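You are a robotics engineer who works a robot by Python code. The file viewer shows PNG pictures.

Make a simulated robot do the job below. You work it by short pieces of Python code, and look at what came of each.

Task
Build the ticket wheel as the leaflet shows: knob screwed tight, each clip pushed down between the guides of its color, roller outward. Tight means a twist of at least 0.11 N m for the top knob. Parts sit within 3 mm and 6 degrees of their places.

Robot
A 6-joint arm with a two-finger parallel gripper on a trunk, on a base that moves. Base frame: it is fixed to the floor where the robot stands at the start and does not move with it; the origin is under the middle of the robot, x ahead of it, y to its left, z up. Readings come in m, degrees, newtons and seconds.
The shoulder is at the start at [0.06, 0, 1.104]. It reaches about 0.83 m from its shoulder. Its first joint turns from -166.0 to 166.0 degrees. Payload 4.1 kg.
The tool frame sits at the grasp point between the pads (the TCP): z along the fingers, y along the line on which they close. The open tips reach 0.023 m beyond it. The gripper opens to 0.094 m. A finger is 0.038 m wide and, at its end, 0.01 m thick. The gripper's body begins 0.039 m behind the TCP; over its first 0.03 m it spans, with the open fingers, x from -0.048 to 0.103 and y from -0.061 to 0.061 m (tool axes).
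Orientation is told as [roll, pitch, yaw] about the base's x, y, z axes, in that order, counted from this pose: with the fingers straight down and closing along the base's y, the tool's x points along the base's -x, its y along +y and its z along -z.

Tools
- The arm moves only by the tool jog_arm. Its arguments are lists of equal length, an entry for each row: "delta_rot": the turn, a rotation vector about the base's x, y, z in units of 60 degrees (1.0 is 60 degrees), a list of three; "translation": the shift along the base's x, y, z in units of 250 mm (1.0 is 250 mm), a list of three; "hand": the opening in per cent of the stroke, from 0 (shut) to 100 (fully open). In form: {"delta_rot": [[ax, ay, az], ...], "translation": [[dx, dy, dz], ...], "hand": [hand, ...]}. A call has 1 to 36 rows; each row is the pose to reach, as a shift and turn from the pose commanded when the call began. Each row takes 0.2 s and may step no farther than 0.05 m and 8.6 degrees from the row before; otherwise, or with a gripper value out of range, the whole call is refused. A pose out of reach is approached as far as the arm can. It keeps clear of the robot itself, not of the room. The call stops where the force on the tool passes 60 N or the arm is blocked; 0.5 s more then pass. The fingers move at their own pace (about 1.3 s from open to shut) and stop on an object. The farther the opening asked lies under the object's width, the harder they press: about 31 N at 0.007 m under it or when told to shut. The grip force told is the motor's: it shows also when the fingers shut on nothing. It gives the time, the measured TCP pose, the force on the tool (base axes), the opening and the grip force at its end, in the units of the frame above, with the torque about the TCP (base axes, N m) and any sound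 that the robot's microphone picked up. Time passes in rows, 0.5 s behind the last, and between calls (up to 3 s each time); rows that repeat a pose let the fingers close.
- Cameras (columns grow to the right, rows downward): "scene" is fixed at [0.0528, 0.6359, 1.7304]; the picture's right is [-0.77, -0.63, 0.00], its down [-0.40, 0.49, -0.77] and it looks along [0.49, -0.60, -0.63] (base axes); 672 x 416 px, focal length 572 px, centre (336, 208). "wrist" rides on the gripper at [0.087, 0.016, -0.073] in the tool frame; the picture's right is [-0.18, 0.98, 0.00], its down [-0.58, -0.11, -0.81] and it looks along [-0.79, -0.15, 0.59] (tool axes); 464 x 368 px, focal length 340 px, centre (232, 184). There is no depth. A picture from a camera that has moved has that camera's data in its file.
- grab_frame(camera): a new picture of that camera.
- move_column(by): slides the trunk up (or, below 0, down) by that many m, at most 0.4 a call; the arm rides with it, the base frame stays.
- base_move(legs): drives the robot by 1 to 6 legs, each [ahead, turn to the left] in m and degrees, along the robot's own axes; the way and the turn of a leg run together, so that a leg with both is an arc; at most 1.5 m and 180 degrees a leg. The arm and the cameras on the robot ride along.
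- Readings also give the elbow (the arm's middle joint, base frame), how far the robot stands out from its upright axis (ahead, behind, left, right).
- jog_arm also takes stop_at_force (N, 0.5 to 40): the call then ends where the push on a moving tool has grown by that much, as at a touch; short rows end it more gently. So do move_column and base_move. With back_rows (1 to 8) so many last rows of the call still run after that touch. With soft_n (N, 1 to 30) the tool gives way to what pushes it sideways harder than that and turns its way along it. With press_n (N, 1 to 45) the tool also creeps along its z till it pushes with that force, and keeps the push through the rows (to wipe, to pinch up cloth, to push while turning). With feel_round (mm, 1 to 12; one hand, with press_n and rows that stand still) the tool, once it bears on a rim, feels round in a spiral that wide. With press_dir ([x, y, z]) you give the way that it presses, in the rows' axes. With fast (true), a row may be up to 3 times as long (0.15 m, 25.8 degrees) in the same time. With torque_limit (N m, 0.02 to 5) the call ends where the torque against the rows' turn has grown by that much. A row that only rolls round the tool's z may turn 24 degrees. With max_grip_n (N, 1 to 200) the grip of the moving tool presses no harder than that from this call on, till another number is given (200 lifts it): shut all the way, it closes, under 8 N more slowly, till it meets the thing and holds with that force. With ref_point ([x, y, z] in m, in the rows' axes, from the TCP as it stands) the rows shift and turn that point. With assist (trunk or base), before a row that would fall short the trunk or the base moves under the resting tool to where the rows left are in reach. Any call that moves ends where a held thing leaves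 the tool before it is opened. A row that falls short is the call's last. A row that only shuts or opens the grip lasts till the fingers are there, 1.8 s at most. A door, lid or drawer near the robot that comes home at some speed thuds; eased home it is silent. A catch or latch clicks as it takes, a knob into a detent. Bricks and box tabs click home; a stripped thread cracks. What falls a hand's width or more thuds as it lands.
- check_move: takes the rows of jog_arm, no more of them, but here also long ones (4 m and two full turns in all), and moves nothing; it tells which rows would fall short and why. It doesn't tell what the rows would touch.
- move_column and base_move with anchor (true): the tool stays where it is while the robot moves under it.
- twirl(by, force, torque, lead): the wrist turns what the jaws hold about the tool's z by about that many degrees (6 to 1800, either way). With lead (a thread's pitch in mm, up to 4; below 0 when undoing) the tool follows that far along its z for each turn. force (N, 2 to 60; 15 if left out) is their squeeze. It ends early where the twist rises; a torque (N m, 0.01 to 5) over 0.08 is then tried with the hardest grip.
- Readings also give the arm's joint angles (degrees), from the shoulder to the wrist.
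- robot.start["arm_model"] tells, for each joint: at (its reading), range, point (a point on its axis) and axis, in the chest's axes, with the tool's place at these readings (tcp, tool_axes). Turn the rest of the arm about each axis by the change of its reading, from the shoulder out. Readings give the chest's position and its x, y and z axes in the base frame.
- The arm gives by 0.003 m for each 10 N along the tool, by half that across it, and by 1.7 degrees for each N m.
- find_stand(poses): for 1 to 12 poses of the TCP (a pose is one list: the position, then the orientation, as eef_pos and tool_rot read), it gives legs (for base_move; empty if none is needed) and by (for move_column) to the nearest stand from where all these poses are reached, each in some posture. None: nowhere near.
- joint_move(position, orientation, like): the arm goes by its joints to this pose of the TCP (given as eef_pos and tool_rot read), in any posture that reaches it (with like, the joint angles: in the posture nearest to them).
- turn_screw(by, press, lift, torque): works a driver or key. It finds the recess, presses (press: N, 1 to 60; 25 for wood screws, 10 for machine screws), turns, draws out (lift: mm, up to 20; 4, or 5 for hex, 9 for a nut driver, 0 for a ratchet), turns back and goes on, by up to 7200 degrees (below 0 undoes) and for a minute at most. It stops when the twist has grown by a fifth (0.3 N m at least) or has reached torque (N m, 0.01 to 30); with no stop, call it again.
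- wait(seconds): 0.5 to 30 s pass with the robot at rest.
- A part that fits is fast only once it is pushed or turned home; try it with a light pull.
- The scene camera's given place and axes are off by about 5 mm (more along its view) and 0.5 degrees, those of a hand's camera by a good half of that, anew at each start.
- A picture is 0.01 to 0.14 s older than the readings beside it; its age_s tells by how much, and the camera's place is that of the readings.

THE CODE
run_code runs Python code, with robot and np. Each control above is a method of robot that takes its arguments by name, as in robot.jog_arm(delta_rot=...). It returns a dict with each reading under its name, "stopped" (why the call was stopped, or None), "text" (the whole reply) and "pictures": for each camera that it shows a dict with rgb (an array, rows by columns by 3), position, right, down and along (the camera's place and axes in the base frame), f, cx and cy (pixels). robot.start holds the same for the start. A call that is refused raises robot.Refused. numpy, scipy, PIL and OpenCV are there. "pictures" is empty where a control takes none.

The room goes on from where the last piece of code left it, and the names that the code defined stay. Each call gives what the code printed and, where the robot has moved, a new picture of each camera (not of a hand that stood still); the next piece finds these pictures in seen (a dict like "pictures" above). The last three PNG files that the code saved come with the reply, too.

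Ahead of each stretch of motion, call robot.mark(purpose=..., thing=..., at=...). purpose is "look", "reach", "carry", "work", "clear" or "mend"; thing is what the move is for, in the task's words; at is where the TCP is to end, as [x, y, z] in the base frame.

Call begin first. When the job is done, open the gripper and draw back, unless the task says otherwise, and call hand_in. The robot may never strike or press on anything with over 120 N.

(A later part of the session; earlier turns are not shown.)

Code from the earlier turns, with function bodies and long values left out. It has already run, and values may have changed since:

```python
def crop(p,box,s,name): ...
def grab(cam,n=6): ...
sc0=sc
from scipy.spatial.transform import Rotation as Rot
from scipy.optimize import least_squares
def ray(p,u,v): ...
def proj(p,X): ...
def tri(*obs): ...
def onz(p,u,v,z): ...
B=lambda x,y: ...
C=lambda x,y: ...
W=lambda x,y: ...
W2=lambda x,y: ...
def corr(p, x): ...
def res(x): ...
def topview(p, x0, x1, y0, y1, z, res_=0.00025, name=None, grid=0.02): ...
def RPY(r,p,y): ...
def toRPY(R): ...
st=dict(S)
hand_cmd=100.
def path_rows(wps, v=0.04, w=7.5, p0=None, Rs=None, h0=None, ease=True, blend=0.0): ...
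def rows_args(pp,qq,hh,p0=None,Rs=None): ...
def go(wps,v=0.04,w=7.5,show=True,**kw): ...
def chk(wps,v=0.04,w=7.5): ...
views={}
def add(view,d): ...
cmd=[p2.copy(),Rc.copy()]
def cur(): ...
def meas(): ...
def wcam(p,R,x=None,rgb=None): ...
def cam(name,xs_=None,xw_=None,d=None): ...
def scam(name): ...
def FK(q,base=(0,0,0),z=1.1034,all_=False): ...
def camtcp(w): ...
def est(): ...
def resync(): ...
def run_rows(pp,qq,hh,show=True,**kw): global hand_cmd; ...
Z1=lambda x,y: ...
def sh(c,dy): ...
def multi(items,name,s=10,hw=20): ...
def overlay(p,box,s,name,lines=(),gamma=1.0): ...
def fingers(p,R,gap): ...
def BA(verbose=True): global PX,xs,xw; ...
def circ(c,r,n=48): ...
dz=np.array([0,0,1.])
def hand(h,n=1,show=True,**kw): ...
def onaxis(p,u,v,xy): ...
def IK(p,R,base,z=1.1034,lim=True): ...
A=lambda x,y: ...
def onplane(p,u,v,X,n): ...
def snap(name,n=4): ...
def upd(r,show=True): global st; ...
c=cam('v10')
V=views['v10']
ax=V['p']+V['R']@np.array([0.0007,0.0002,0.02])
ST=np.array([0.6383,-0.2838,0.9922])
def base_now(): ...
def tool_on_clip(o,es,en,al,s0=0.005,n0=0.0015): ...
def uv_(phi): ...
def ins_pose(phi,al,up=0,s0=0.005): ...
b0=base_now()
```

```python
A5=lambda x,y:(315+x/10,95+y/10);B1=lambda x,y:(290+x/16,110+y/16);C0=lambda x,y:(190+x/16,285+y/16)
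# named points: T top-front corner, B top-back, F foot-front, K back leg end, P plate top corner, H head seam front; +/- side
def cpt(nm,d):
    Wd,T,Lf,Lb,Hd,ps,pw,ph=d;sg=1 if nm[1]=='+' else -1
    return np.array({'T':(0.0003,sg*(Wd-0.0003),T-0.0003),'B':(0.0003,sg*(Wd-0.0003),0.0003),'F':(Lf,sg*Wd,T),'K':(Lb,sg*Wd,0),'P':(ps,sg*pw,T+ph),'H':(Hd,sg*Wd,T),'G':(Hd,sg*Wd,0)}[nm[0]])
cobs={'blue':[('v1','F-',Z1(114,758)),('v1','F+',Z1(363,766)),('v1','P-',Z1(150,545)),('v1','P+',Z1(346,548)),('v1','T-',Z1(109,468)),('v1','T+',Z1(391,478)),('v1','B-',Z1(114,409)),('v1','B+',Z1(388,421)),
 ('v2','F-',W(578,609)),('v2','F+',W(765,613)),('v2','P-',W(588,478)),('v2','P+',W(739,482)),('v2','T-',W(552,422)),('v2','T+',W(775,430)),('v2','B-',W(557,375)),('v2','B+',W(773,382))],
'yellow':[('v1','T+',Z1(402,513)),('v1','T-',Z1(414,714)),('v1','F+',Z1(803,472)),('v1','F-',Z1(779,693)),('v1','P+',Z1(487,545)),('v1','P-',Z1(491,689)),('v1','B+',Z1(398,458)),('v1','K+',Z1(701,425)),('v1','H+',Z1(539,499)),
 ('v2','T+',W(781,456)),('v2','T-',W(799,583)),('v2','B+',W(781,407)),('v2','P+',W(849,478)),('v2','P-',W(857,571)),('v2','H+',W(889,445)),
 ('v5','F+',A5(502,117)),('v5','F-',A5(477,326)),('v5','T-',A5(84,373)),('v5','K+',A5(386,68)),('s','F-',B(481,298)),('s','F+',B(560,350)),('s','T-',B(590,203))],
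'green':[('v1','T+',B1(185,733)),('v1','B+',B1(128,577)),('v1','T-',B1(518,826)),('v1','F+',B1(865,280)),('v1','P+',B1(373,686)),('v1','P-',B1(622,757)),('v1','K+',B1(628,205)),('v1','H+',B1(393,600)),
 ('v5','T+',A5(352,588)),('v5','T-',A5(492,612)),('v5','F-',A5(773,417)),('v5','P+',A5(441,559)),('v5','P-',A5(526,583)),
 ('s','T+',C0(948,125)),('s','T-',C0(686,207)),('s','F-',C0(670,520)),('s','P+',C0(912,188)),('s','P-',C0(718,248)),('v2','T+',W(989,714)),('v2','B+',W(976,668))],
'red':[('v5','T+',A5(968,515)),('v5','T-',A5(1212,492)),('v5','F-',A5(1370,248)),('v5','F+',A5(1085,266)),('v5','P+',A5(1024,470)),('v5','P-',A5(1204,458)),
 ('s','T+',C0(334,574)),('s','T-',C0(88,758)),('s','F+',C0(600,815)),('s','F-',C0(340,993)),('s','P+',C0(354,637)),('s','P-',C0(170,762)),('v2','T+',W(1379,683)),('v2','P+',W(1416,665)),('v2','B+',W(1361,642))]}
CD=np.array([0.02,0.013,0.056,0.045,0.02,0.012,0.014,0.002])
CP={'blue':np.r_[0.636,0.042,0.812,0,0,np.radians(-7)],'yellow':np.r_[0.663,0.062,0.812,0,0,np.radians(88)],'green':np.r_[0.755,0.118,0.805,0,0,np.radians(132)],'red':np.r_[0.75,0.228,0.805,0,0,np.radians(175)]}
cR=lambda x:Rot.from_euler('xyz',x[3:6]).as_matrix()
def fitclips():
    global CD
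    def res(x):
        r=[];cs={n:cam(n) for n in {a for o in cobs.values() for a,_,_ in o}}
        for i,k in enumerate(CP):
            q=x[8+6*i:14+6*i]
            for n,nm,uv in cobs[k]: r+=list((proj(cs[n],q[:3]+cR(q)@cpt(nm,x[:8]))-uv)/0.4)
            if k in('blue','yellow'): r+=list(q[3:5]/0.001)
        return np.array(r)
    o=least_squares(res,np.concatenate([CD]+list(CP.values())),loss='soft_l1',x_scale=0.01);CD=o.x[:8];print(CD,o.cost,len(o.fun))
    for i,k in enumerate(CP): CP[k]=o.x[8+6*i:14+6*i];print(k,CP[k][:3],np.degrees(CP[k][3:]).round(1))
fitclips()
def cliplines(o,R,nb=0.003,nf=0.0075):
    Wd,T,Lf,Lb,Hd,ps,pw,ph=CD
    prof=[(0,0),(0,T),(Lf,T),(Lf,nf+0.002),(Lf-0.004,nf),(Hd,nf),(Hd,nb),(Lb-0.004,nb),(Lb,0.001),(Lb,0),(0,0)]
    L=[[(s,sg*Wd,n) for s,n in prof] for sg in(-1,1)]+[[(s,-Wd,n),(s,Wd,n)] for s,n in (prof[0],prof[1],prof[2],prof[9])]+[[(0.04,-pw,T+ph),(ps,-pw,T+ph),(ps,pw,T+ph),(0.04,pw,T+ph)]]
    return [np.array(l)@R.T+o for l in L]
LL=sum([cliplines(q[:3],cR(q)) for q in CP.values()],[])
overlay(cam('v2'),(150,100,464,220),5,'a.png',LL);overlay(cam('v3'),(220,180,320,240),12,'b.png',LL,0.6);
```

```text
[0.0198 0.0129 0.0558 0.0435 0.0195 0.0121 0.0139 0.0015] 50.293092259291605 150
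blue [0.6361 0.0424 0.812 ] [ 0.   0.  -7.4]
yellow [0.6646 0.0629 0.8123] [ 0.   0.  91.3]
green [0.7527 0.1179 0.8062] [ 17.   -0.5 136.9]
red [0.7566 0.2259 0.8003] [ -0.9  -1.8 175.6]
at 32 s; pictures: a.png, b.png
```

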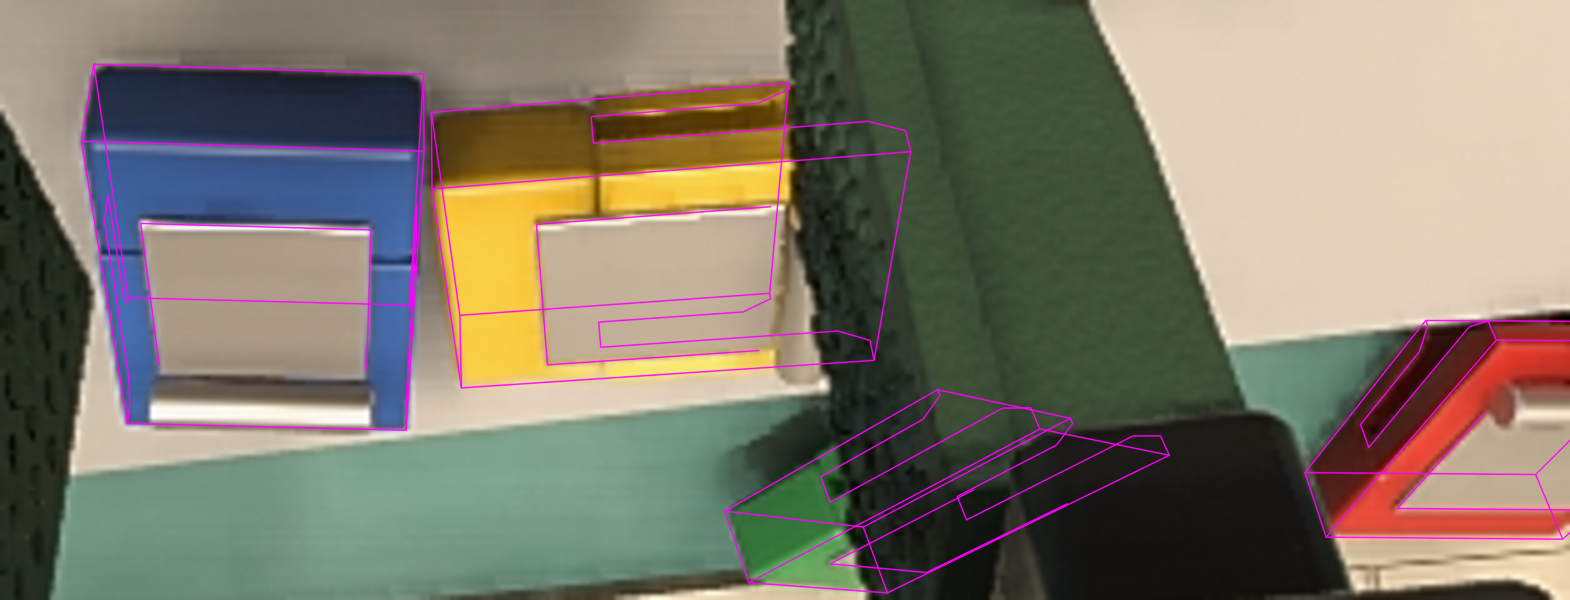

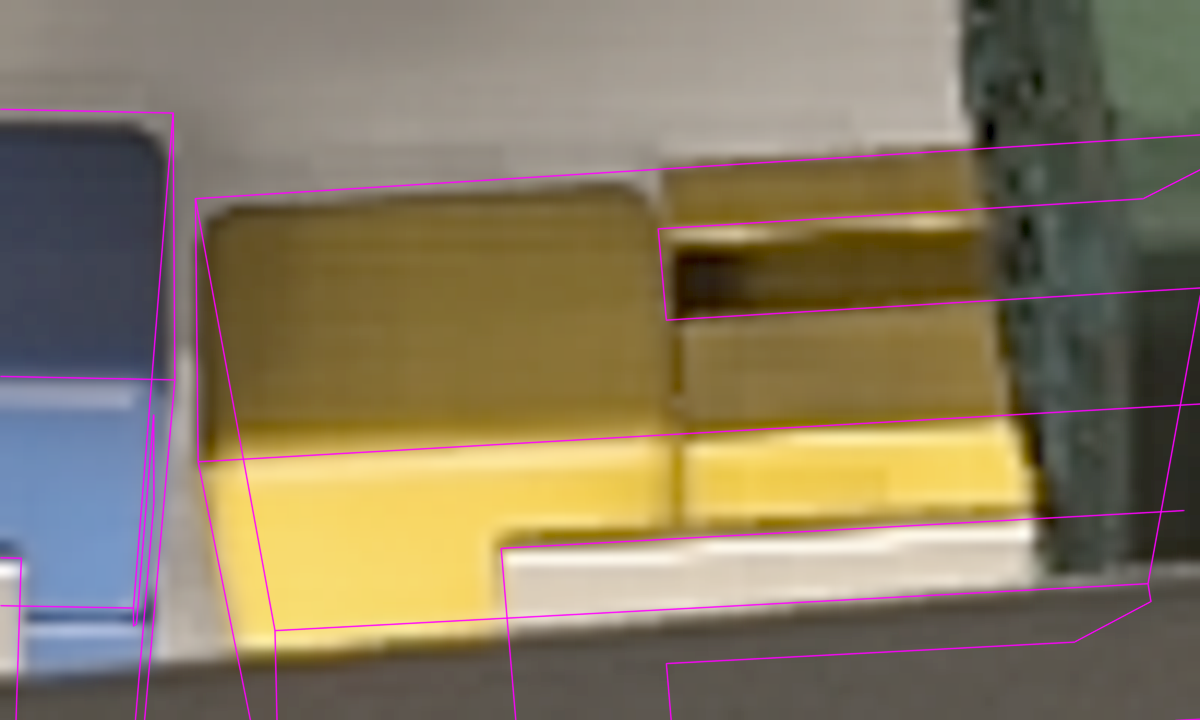

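```python
p,R=cur()
robot.mark(purpose='clear',thing='washer',at=[p[0],p[1],1.08])
hand(48)
robot.mark(purpose='reach',thing='wheel',at=[0.942,-0.247,0.832])
Rg=RPY(0,-8,-19.5)
print(IK([0.942,-0.247,0.832],Rg,base_now()))
wps=[([p[0],p[1],1.07],None,48),([0.75,-0.27,1.075],RPY(0,-3,-22),48),([0.935,-0.245,0.905],Rg,48)]
chk(wps+[([0.942,-0.247,0.832],Rg,30)])
r=go(wps)
V=snap('v11');crop(V['w'],(0,0,464,260),3.3,'a.png')
```

```text
{'stopped': None, 'time_s': 33.2, 'eef_pos': [0.6392, -0.2852, 1.0162], 'tool_rot': [0.2, 0.6, -23.9], 'ft_force': [-0.3, -0.2, 0.5], 'mean force': [-0.48, 0.81, -0.05], 'moment': [-0.01, -0.01, 0.01], 'finger_gap': 0.0449, 'grip_force': 0.1, 'joint angles': [2.9, 11.7, 0.0, 122.3, 0.4, 46.6, -3.7], 'chest position': [0.2606, -0.0951, 1.1028]}
cmd [ 0.6389 -0.2841  1.0173] [  0.28   0.47 -23.86] est-cmd mm [-0.4 -0.8 -0.9] [ 0.01  0.1  -0.12]
[array([-13.2496,  73.9674,   0.    ,  47.9857,  -1.5127,  50.1453,   9.244 ])]
14 every row is in reach
{'stopped': None, 'time_s': 36.0, 'eef_pos': [0.9365, -0.2452, 0.9032], 'tool_rot': [-0.2, -7.9, -19.6], 'ft_force': [-0.2, 0.5, -0.4], 'moment': [0.01, -0.01, 0.01], 'finger_gap': 0.0449, 'grip_force': 0.1, 'joint angles': [-13.3, 64.1, 0.0, 54.2, -1.7, 54.0, 9.5], 'chest position': [0.2603, -0.0947, 1.1048]}
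cmd [ 0.935 -0.245  0.905] [  0.   -8.  -19.5] est-cmd mm [ 1.9  0.1 -1.3] [-0.15  0.1  -0.19]
at 36 s; pictures: scene, wrist, a.png
```

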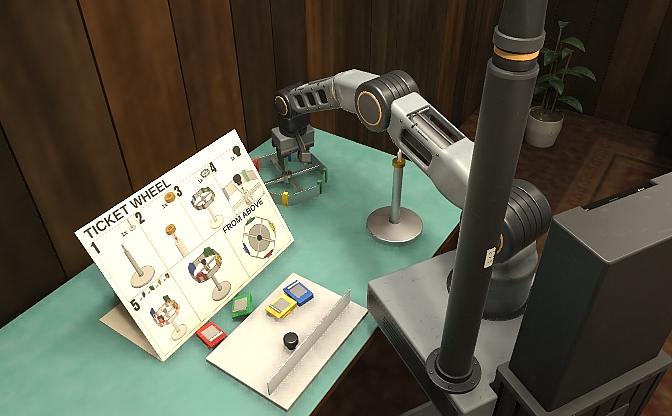

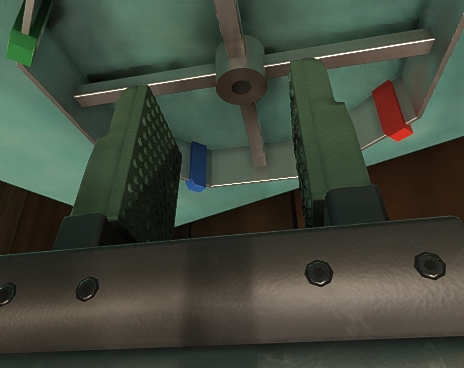

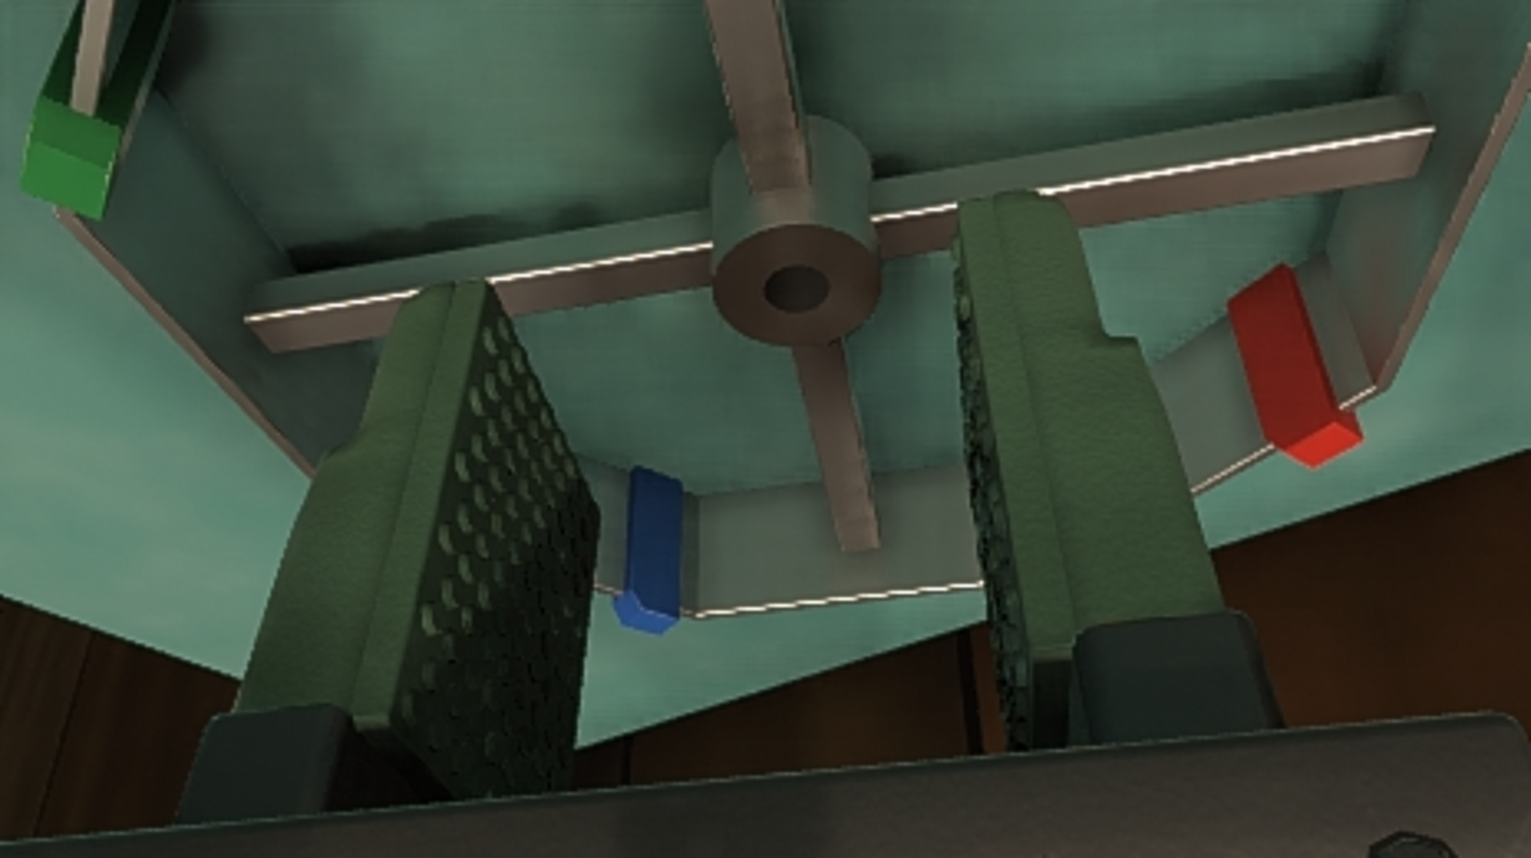

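```python
A6=lambda x,y:(314+x/8,65+y/8);A10=lambda x,y:(324+x/8,95+y/8);A0=lambda x,y:(135+x/12,170+y/12)
add('v6',{'hub':A6(508,632),'green2':A6(239,372),'yel':A6(893,246),'blue1':A6(240,968),'sp_far':A6(470,899),'sp_l':A6(1057,488),'rimA':A6(285,305),'rimB':A6(838,190),'rimAb':A6(244,168),'rimBb':A6(770,55)})
add('v10',{'hub':A10(580,714),'green2':A10(283,448),'sp_far':A10(507,981),'rimA':A10(348,361),'rimB':A10(1038,239),'rimAb':A10(286,183),'rimBb':A10(940,57)})
add('v0',{'hub':A0(623,532),'green2':A0(343,293),'yel':A0(932,342),'green1':A0(124,396),'blue1':A0(352,771),'blue2':A0(148,664),'sp_far':A0(606,738),'sp_l':A0(1130,522),'sp_r':A0(108,447)})
add('v11',{'hub':W(797,289),'sp_far':W(861,549),'sp_l':W(1435,130),'sp_r':W(246,320)})
BA(False)
print({k:PX[k] for k in ('hub','sp_far','sp_l','sp_r','rimA','rimB','rimAb','rimBb','green2','yel','shoulder','traycorner','leafcorner','knobtop')})
c=cam('v11');hs=np.mean([PX[k][2] for k in('sp_far','sp_l','sp_r')])
a,b=onz(c,*W(1435,130),hs),onz(c,*W(246,320),hs);print(np.linalg.norm(a-b),np.degrees(np.arctan2(*(a-b)[[1,0]]))-90,np.linalg.norm(a-onz(c,*W(1419,176),hs)))
WD=dict(Rm=0.095,t=0.003,hr=0.03,hh=0.026,rh=0.014,hs=0.018,hs0=0.008,w=0.0045,g0=0.0215,g1=0.0325,gt=0.0055,hg=0.034)
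def wheellines(o,R,d=WD,parts='hsrg'):
    L=[]
    if 'h' in parts: L+=[circ([0,0,d['hh']],d['rh']),circ([0,0,0],d['rh']),circ([0,0,d['hh']],0.0054)]
    for k in range(4):
        Q=Rot.from_euler('z',90*k,degrees=True).as_matrix();Ri=d['Rm']-d['t']/2
        if 's' in parts: L.append(np.array([[d['rh'],-d['w'],d['hs']],[Ri,-d['w'],d['hs']],[Ri,-d['w'],d['hs0']],[Ri,d['w'],d['hs0']],[Ri,d['w'],d['hs']],[d['rh'],d['w'],d['hs']]])@Q.T)
        Q=Rot.from_euler('z',90*k+45,degrees=True).as_matrix()
        if 'g' in parts:
          for sg in(-1,1):
            pr=[(d['g0'],0),(d['g0'],d['hg']-0.004),(d['g0']+0.003,d['hg']),(d['g1'],d['hg']),(d['g1'],0),(d['g0'],0)]
            for e in(-1,1): L.append(np.array([[d['Rm']+e*d['gt'],sg*y,z] for y,z in pr])@Q.T)
            for y,z in pr[1:4]: L.append(np.array([[d['Rm']+e*d['gt'],sg*y,z] for e in(-1,1)])@Q.T)
    if 'r' in parts:
      for e in(-1,1):
        for z in(0,d['hr']): L.append(np.array([(d['Rm']+e*d['t']/2)/np.cos(np.pi/8)*uv_(22.5+45*k)+z*dz for k in range(9)]))
    return [l@R.T+o for l in L]
Rz=lambda a:Rot.from_euler('z',a,degrees=True).as_matrix()
wy=np.degrees(np.arctan2(*(a-b)[[1,0]]))-90;wo=PX['hub']-0.026*dz
overlay(c,(0,0,464,260),3.3,'a.png',wheellines(wo,Rz(wy)),0.7);overlay(cam('v6'),(314,65,464,200),8,'b.png',wheellines(wo,Rz(wy)),0.7);
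```

```text
[-0.0016 -0.007   0.0041  0.0054 -0.0088  0.001   0.0013 -0.002   0.0041 -0.0074 -0.0008  0.0005] 32.61484717507471 
sd [0.0034 0.0041 0.0034 0.003  0.0026 0.0027 0.0003 0.0003 0.0004 0.0021 0.0017 0.0017]
[array([ 0.1, -0.7]), array([-0.1,  0.2]), array([-0.1,  0.6]), array([ 0.1, -0.6]), array([-0.4, -0.2]), array([0.5, 1.8])]
v0 [ 0.0003 -0.0002  0.     -0.0006 -0.0015 -0.0008]
v1 [ 0.0002  0.     -0.0002  0.0002 -0.0002  0.    ]
v2 [-0.0005  0.0001 -0.0001  0.      0.0003 -0.0003]
v3 [-0.0001  0.0001  0.0001  0.     -0.      0.0001]
v5 [-0.0001  0.0002 -0.0001  0.0008  0.0015 -0.0009]
v6 [-0.0001  0.0002  0.      0.0008  0.0006  0.0018]
v10 [ 0.     -0.0004 -0.0001 -0.0007  0.0004 -0.    ]
v11 [ 0.0002 -0.0001  0.0004 -0.0006 -0.0012  0.0002]
{'hub': array([ 0.9774, -0.2591,  0.8304]), 'sp_far': array([ 1.0705, -0.2919,  0.8224]), 'sp_l': array([ 1.0068, -0.1651,  0.8216]), 'sp_r': array([ 0.9406, -0.3495,  0.8226]), 'rimA': array([ 0.871 , -0.2653,  0.8335]), 'rimB': array([ 0.8986, -0.1856,  0.8335]), 'rimAb': array([ 0.869 , -0.2653,  0.8004]), 'rimBb': array([ 0.8975, -0.1856,  0.7995]), 'green2': array([ 0.8754, -0.2766,  0.8396]), 'yel': array([ 0.9094, -0.1813,  0.8393]), 'shoulder': array([ 0.6376, -0.2841,  0.99  ]), 'traycorner': array([ 0.718 , -0.0044,  0.8129]), 'leafcorner': array([ 0.7958, -0.0905,  0.8057]), 'knobtop': array([0.5816, 0.1465, 0.839 ])}
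0.195931896825448 -19.46059532205082 0.008809726591059632
at 36 s; pictures: a.png, b.png
```

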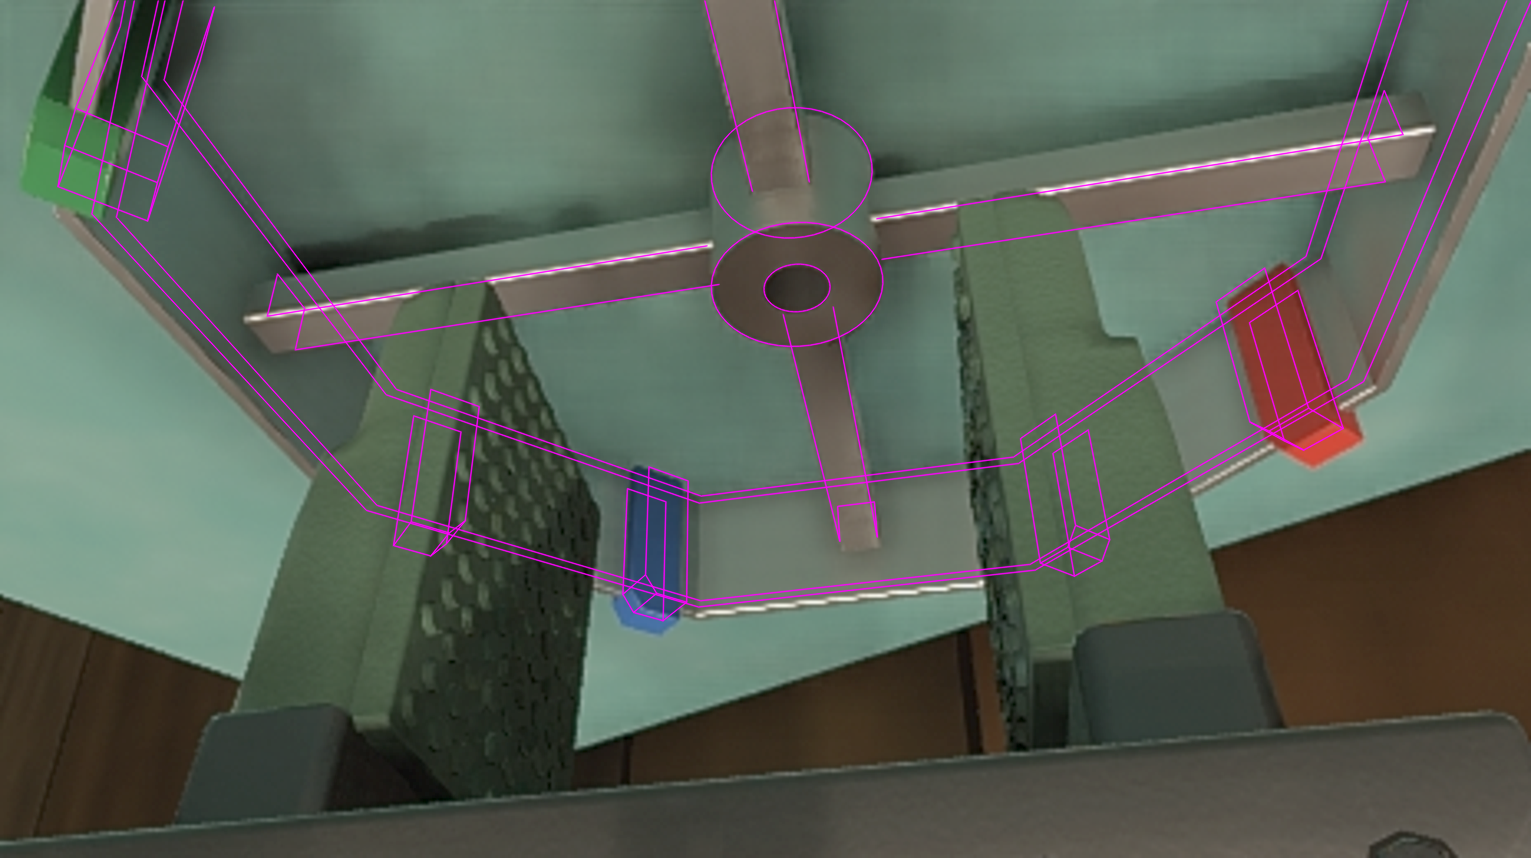

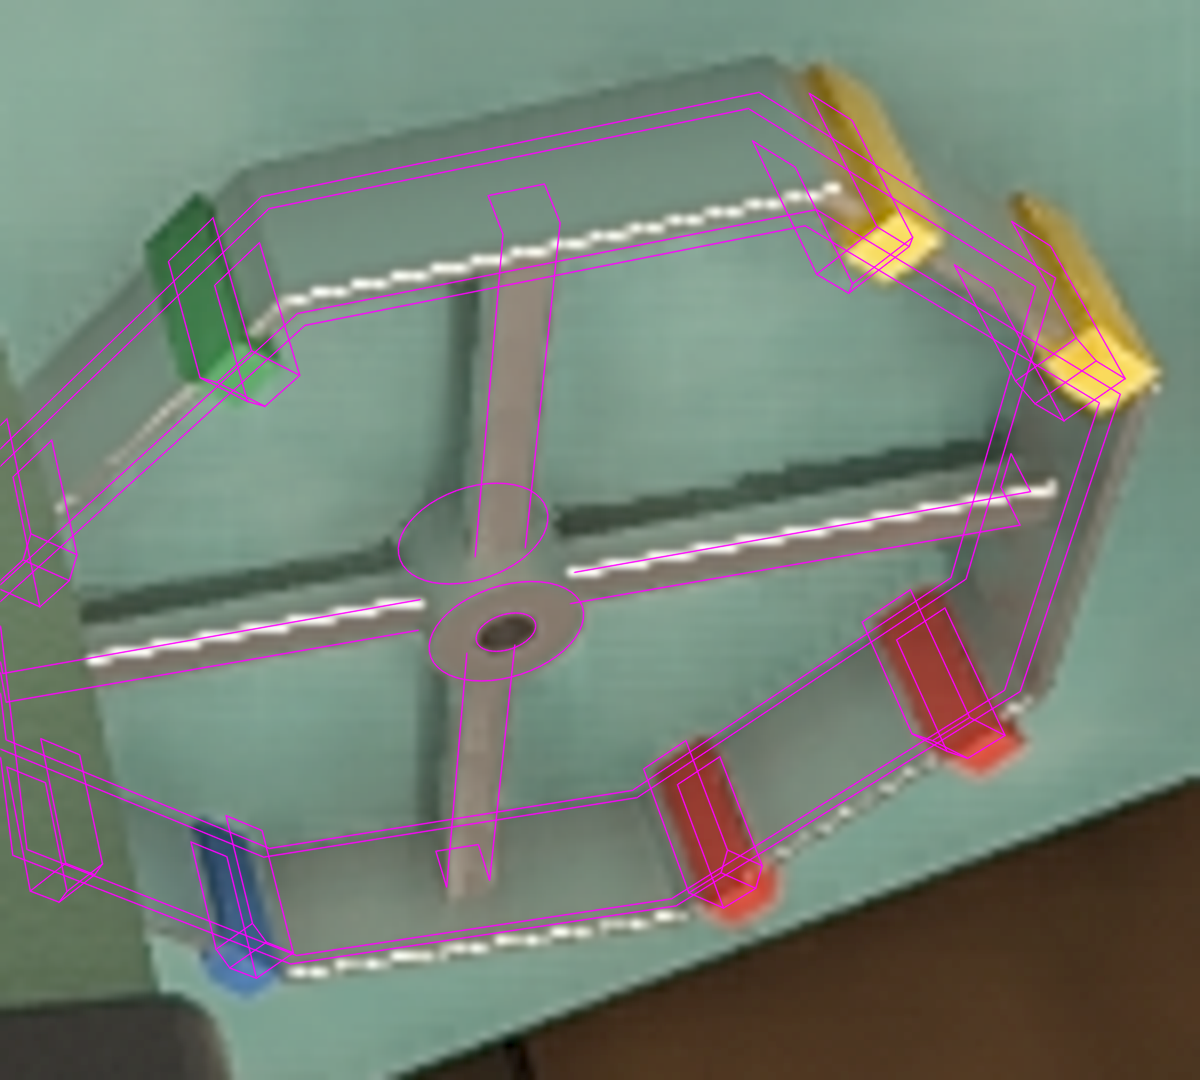

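```python
WD.update(Rm=0.0997,hr=0.034,hh=0.030,hb=0.006,hs=0.022,hs0=0.012,hg=0.040,g0=0.0215,g1=0.0315,gt=0.005)
def wheellines(o,R,d=WD,parts='hsrg'):
    L=[]
    if 'h' in parts: L+=[circ([0,0,d['hh']],d['rh']),circ([0,0,d['hb']],d['rh']),circ([0,0,d['hh']],0.0054)]
    for k in range(4):
        Q=Rz(90*k);Ri=d['Rm']-d['t']/2
        if 's' in parts: L.append(np.array([[d['rh'],-d['w'],d['hs']],[Ri,-d['w'],d['hs']],[Ri,-d['w'],d['hs0']],[Ri,d['w'],d['hs0']],[Ri,d['w'],d['hs']],[d['rh'],d['w'],d['hs']]])@Q.T)
        Q=Rz(90*k+45)
        if 'g' in parts:
          for sg in(-1,1):
            pr=[(d['g0'],0),(d['g0'],d['hg']-0.006),(d['g0']+0.003,d['hg']),(d['g1'],d['hg']),(d['g1'],0),(d['g0'],0)]
            for e in(-1,1): L.append(np.array([[d['Rm']+e*d['gt'],sg*y,z] for y,z in pr])@Q.T)
            for y,z in pr[1:4]: L.append(np.array([[d['Rm']+e*d['gt'],sg*y,z] for e in(-1,1)])@Q.T)
    if 'r' in parts:
      for e in(-1,1):
        for z in(0,d['hr']): L.append(np.array([(d['Rm']+e*d['t']/2)/np.cos(np.pi/8)*uv_(22.5+45*k)+z*dz for k in range(9)]))
    return [l@R.T+o for l in L]
wo=PX['hub']-0.030*dz
overlay(cam('v11'),(0,0,464,260),3.3,'a.png',wheellines(wo,Rz(wy)),0.7)
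cmd[0]+=np.array([0.001,0,-0.001])
tip=wo-0.0375*uv_(wy);tip[2]=0.810;g=tip-0.023*Rg[:,2];print(g)
r=go([(g+[0,0,0.025],Rg,38),(g,Rg,32)],v=0.025)
V=snap('v12');overlay(cam('v12'),(0,0,464,260),3.3,'b.png',wheellines(wo,Rz(wy)),0.7)
if not r['stopped'] and np.linalg.norm(r['ft_force'])<3:
    r=hand(0);V=snap('v13');overlay(cam('v13'),(0,0,464,260),3.3,'c.png',wheellines(wo,Rz(wy)),0.7)
```

```text
[ 0.9391 -0.2456  0.8328]
{'stopped': None, 'time_s': 37.1, 'eef_pos': [0.9376, -0.2468, 0.8332], 'tool_rot': [0.3, -8.0, -19.6], 'ft_force': [-0.5, 0.1, 0.7], 'moment': [0.0, -0.01, -0.01], 'finger_gap': 0.0299, 'grip_force': 0.0, 'joint angles': [-13.1, 73.1, 0.0, 49.7, -1.3, 49.3, 9.1], 'chest position': [0.26, -0.0947, 1.1048]}
cmd [ 0.9391 -0.2456  0.8328] [ -0.   -8.  -19.5] est-cmd mm [-0.4 -1.1  0.5] [ 0.22 -0.22 -0.13]
{'stopped': None, 'time_s': 37.8, 'eef_pos': [0.9377, -0.2465, 0.8333], 'tool_rot': [0.3, -8.0, -19.6], 'ft_force': [0.6, 0.4, 0.1], 'mean force': [-0.07, 0.3, 0.06], 'moment': [-0.04, -0.02, 0.03], 'finger_gap': 0.0099, 'grip_force': 31.0, 'joint angles': [-13.1, 73.0, 0.0, 49.7, -1.3, 49.3, 9.1], 'chest position': [0.2601, -0.0947, 1.1048]}
cmd [ 0.9391 -0.2456  0.8328] [ -0.   -8.  -19.5] est-cmd mm [-0.3 -0.7  0.5] [ 0.21 -0.23 -0.08]
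at 38 s; pictures: scene, wrist, a.png, b.png, c.png
```

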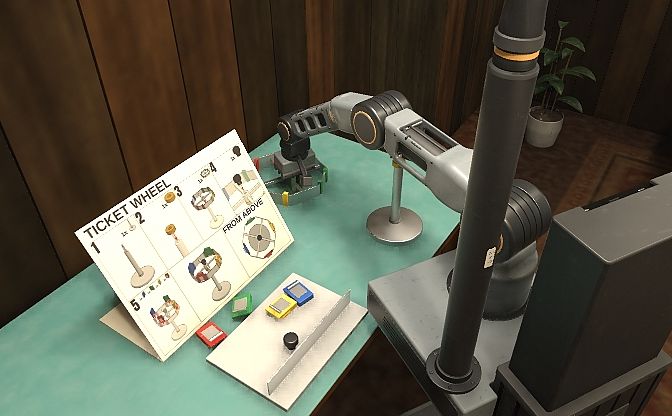

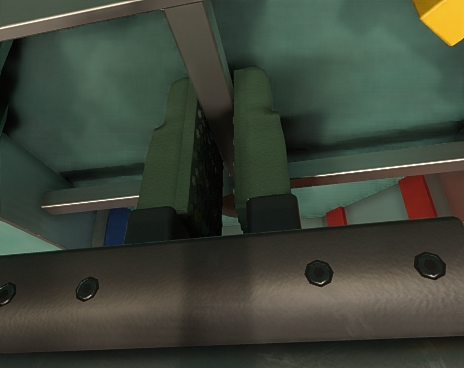

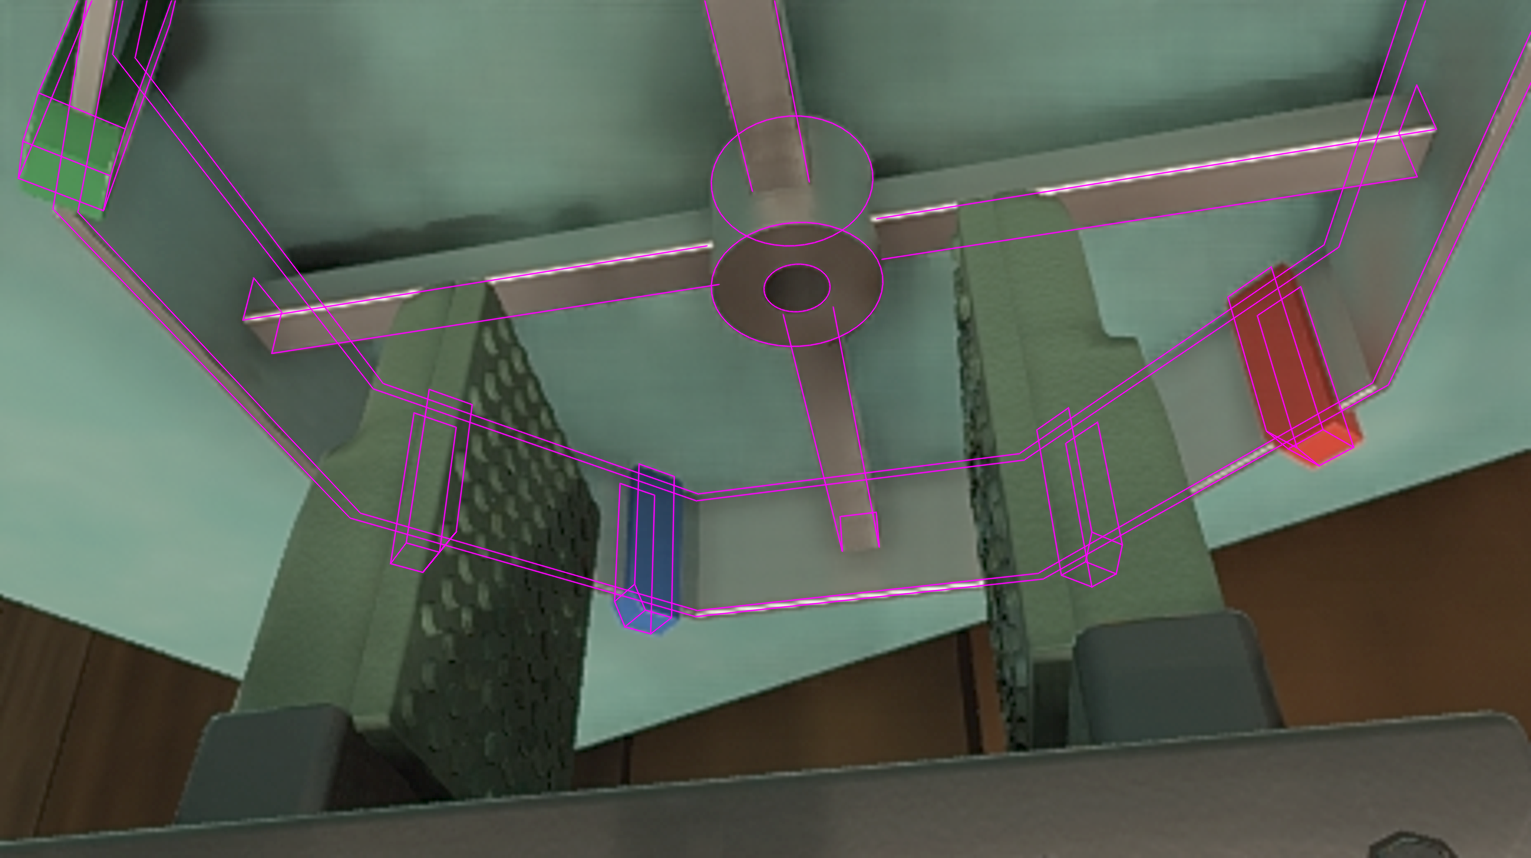

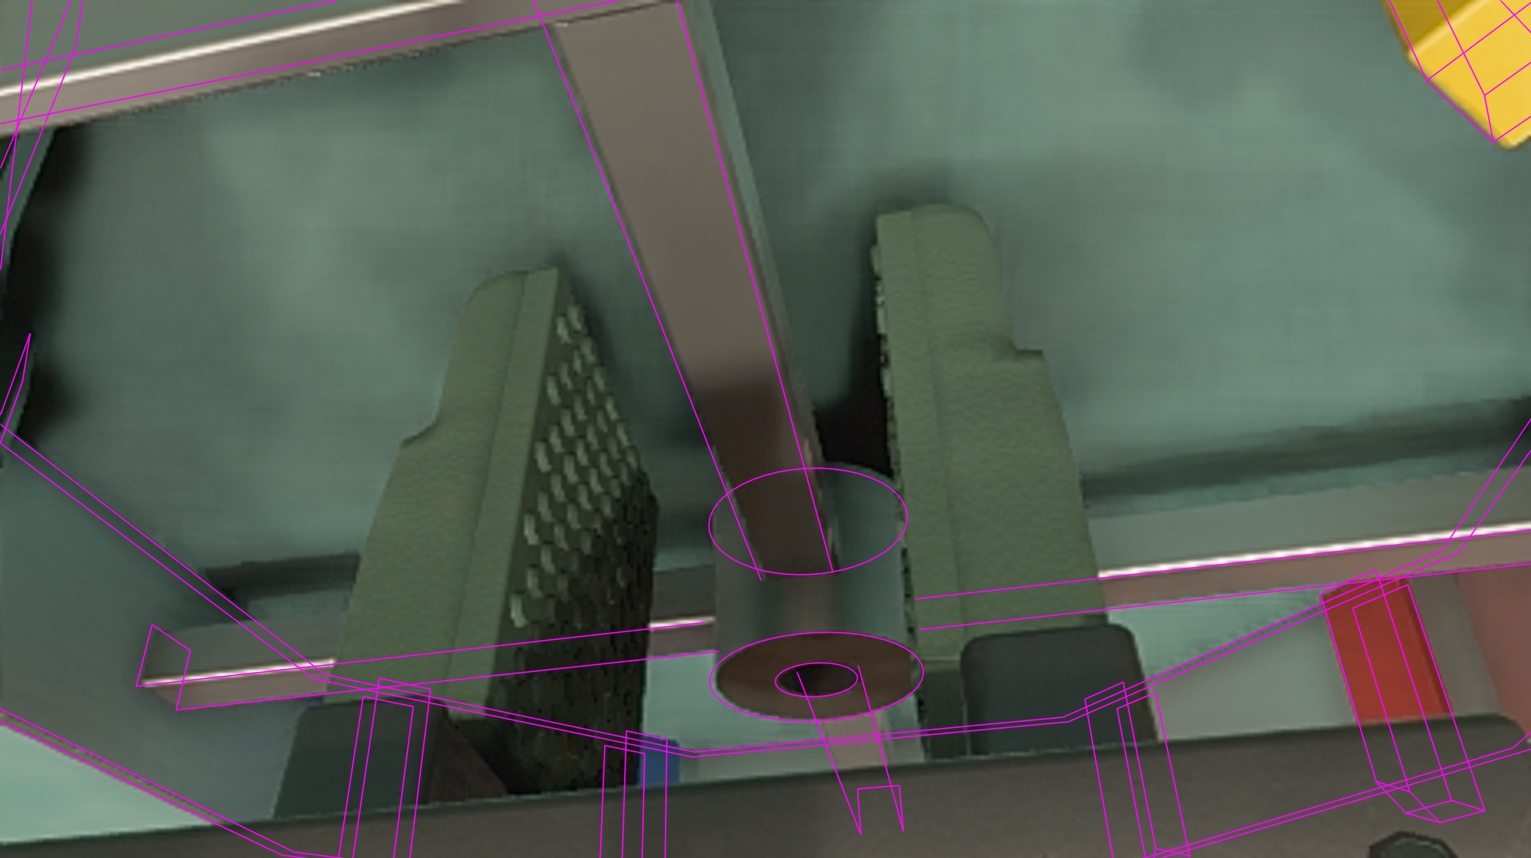

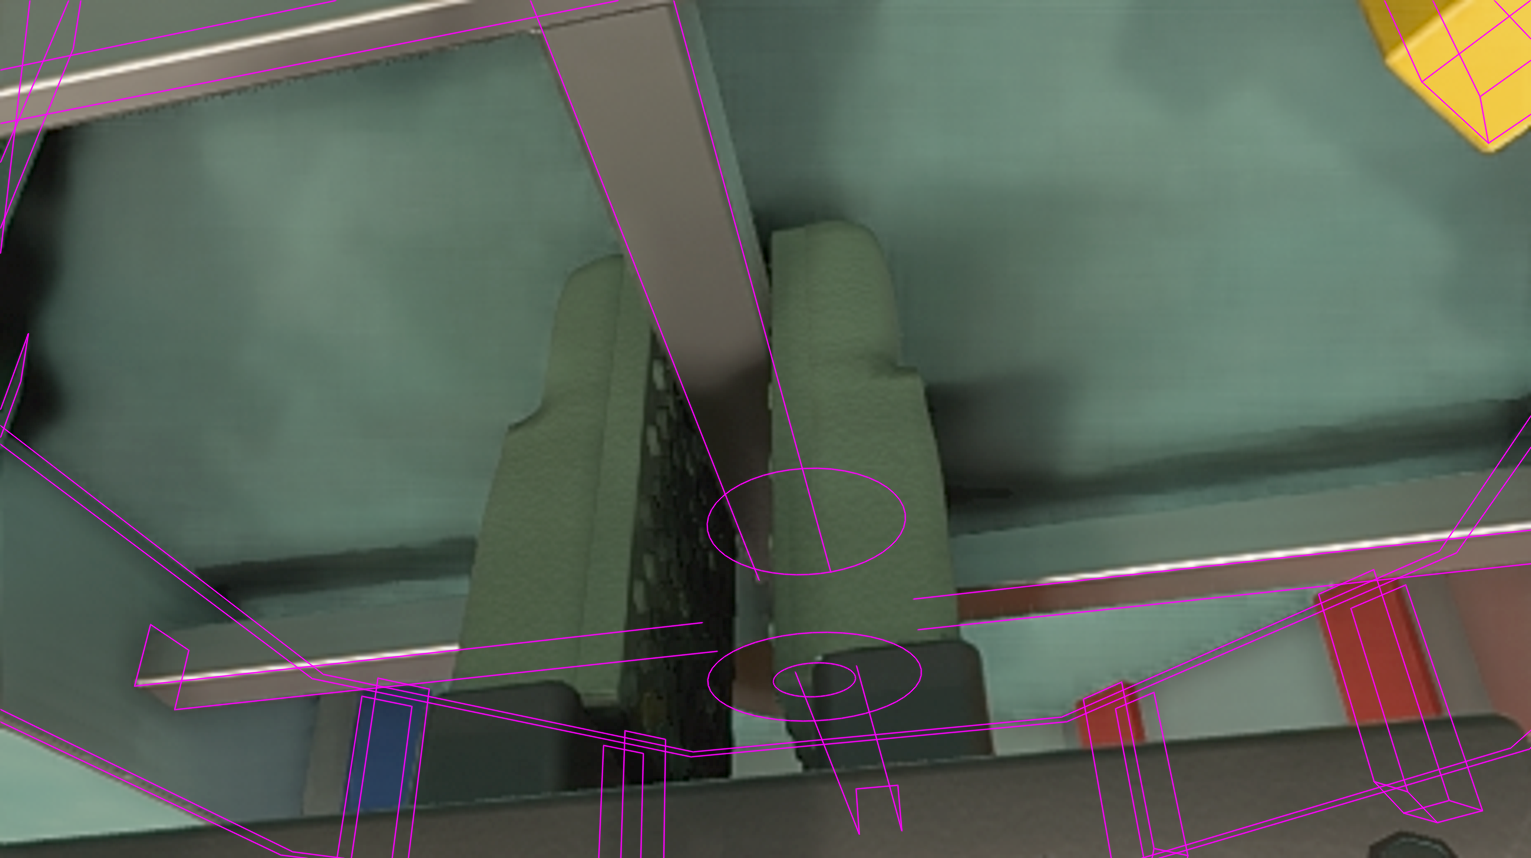

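```python
V=views['v13'];wo_t=V['R'].T@(wo-V['p']);wR_t=V['R'].T@Rz(wy);print(wo_t)
def tool_for(o,R,o_t,R_t):
    Rt=R@R_t.T;return np.array(o)-Rt@o_t,Rt
wyaw=-36.
pe,Re=tool_for([ST[0],ST[1],0.995],Rz(wyaw),wo_t,wR_t);print(pe,toRPY(Re),IK(pe,Re,base_now()))
robot.mark(purpose='carry',thing='wheel',at=pe.round(3).tolist())
p,R=cur()
r=go([(p+[0,0,0.05],None,None),([0.80,-0.255,1.08],tool_for(wo,Rz(-28),wo_t,wR_t)[1],None),(pe+[0.02,0,0.066],Re,None),(pe+[0,0,0.05],Re,None)],v=0.035)
V=snap('v14')
def inhand(n,o_t,R_t): v=views[n];return v['p']+v['R']@o_t,v['R']@R_t
SL=[circ(ST,0.0105),circ(ST+0.009*dz,0.015),circ(ST+0.032*dz,0.005),circ(ST+0.044*dz,0.003),circ([ST[0],ST[1],0.8266],0.0125),circ([ST[0],ST[1],0.812],0.07)]
overlay(cam('v14'),(0,0,464,260),3.3,'a.png',wheellines(*inhand('v14',wo_t,wR_t))+SL,0.7)
overlay(scam('v14'),(335,85,465,200),9,'b.png',wheellines(*inhand('v14',wo_t,wR_t),parts='hr')+SL,0.7);
```

```text
[-0.0357  0.0005  0.0381]
[ 0.605  -0.2603  1.0277] [  0.1821  -8.0958 -36.1205] [array([  0.7499,  -0.3286,   0.    , 135.4045,  -2.2647,  36.9668,  12.6905])]
{'stopped': None, 'time_s': 41.5, 'eef_pos': [0.6039, -0.2623, 1.0783], 'tool_rot': [0.1, -8.0, -36.2], 'ft_force': [0.3, -0.8, -4.5], 'moment': [0.08, 0.13, -0.02], 'finger_gap': 0.0099, 'grip_force': 31.4, 'joint angles': [1.3, -6.3, 0.0, 131.5, -1.6, 47.0, 11.5], 'chest position': [0.2603, -0.0948, 1.1048]}
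cmd [ 0.605  -0.2603  1.0777] [  0.18  -8.1  -36.12] est-cmd mm [-0.3 -2.1  1.5] [ 0.04 -0.06 -0.11]
at 41 s; pictures: scene, wrist, a.png, b.png
```

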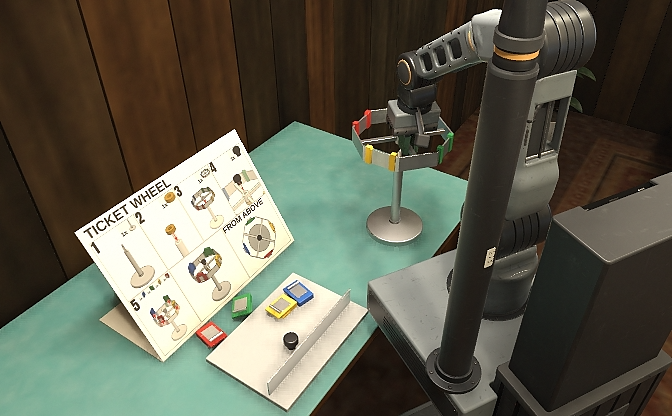

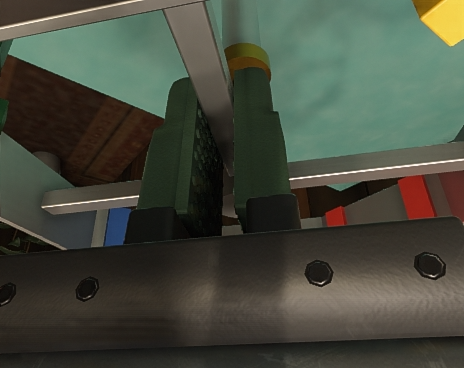

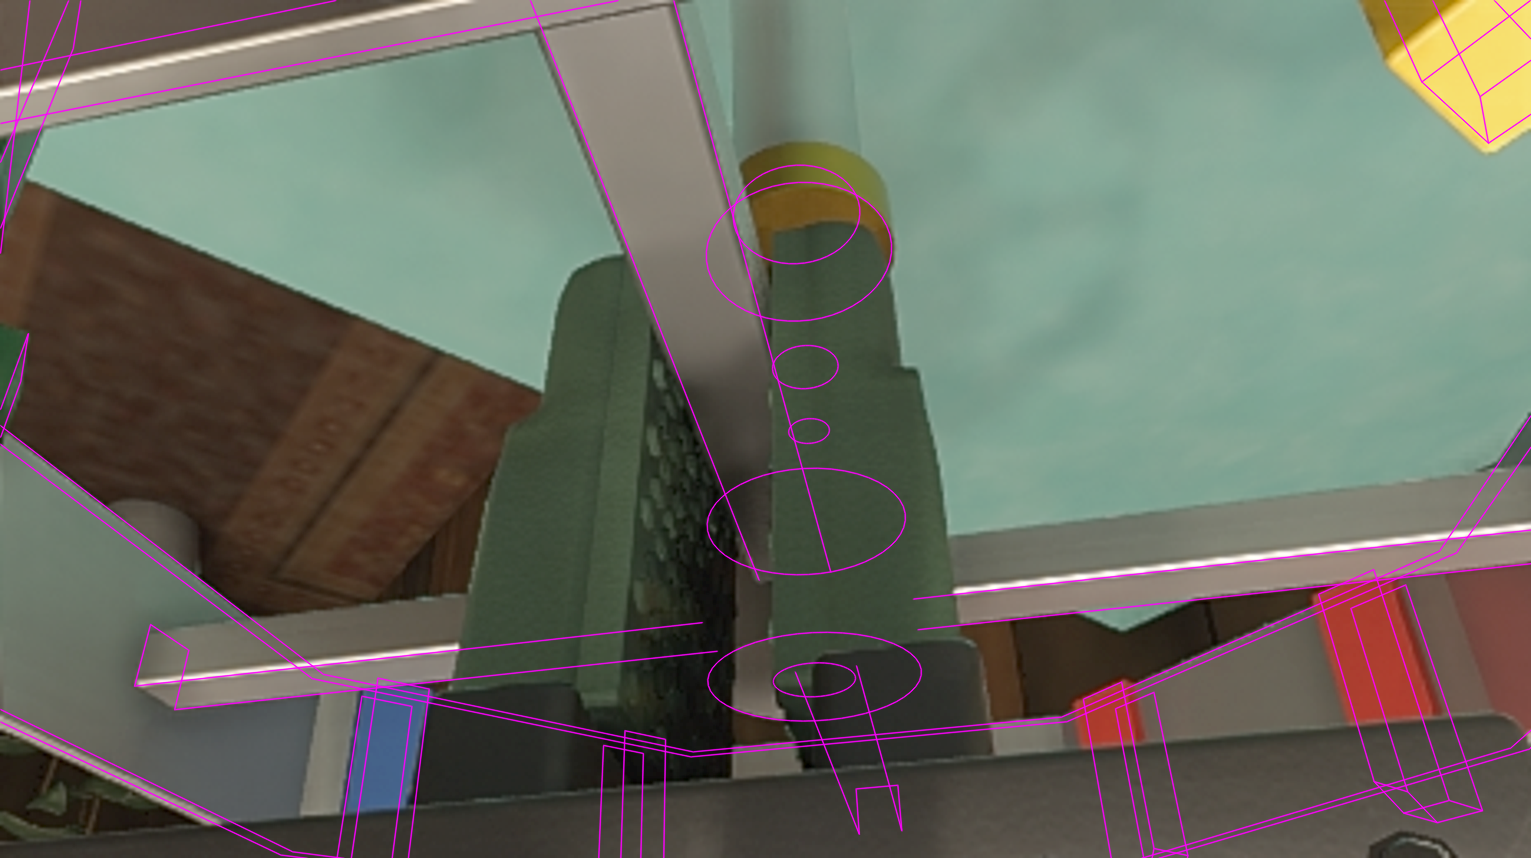

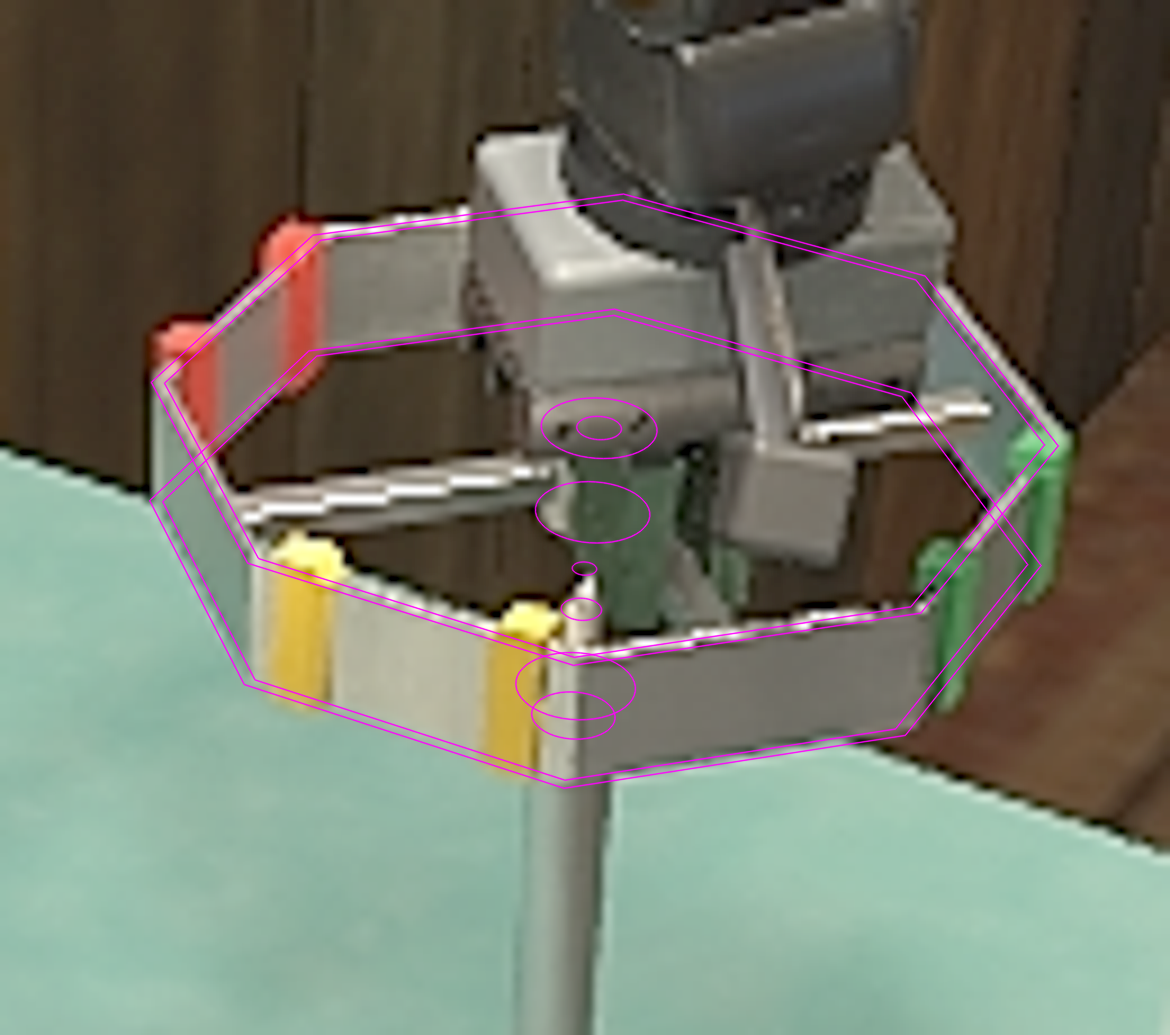

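```python
V=views['v14'];wo_t[1]=0.0001
hubw=V['p']+V['R']@wo_t;err=ST-hubw+0.0003*V['R'][:,1];err[2]=0;print(hubw,err)
p,R=cur();p=p+err
zs=np.r_[-0.003,-0.008,-0.013,-0.018,-0.022,-0.025,-0.028,-0.031,-0.035,-0.04,-0.044,-0.048,-0.051,-0.053]
r=run_rows(np.array([p+z*dz for z in zs]),np.array([R]*len(zs)),np.full(len(zs),hand_cmd),stop_at_force=9)
V=snap('v15')
overlay(cam('v15'),(0,0,464,260),3.3,'a.png',wheellines(*inhand('v15',wo_t,wR_t),parts='h')+SL,0.7)
overlay(scam('v15'),(335,105,465,250),7,'b.png',wheellines(*inhand('v15',wo_t,wR_t),parts='hr')+SL,0.7);print(inhand('v15',wo_t,wR_t)[0])
```

```text
[ 0.6379 -0.2855  1.046 ] [0.0006 0.002  0.    ]
{'stopped': None, 'time_s': 44.7, 'eef_pos': [0.6047, -0.2586, 1.0277], 'tool_rot': [0.2, -8.5, -36.2], 'ft_force': [-1.1, 1.1, 4.9], 'moment': [-0.08, -0.05, -0.04], 'finger_gap': 0.0099, 'grip_force': 31.3, 'joint angles': [0.6, -0.4, 0.0, 135.6, -2.3, 36.5, 12.9], 'chest position': [0.2595, -0.0937, 1.1037]}
cmd [ 0.6057 -0.2583  1.0247] [  0.18  -8.1  -36.12] est-cmd mm [-0.3 -1.3  3.2] [-0.29 -0.47 -0.09]
[ 0.6386 -0.2831  0.9944]
at 45 s; pictures: scene, wrist, a.png, b.png
```

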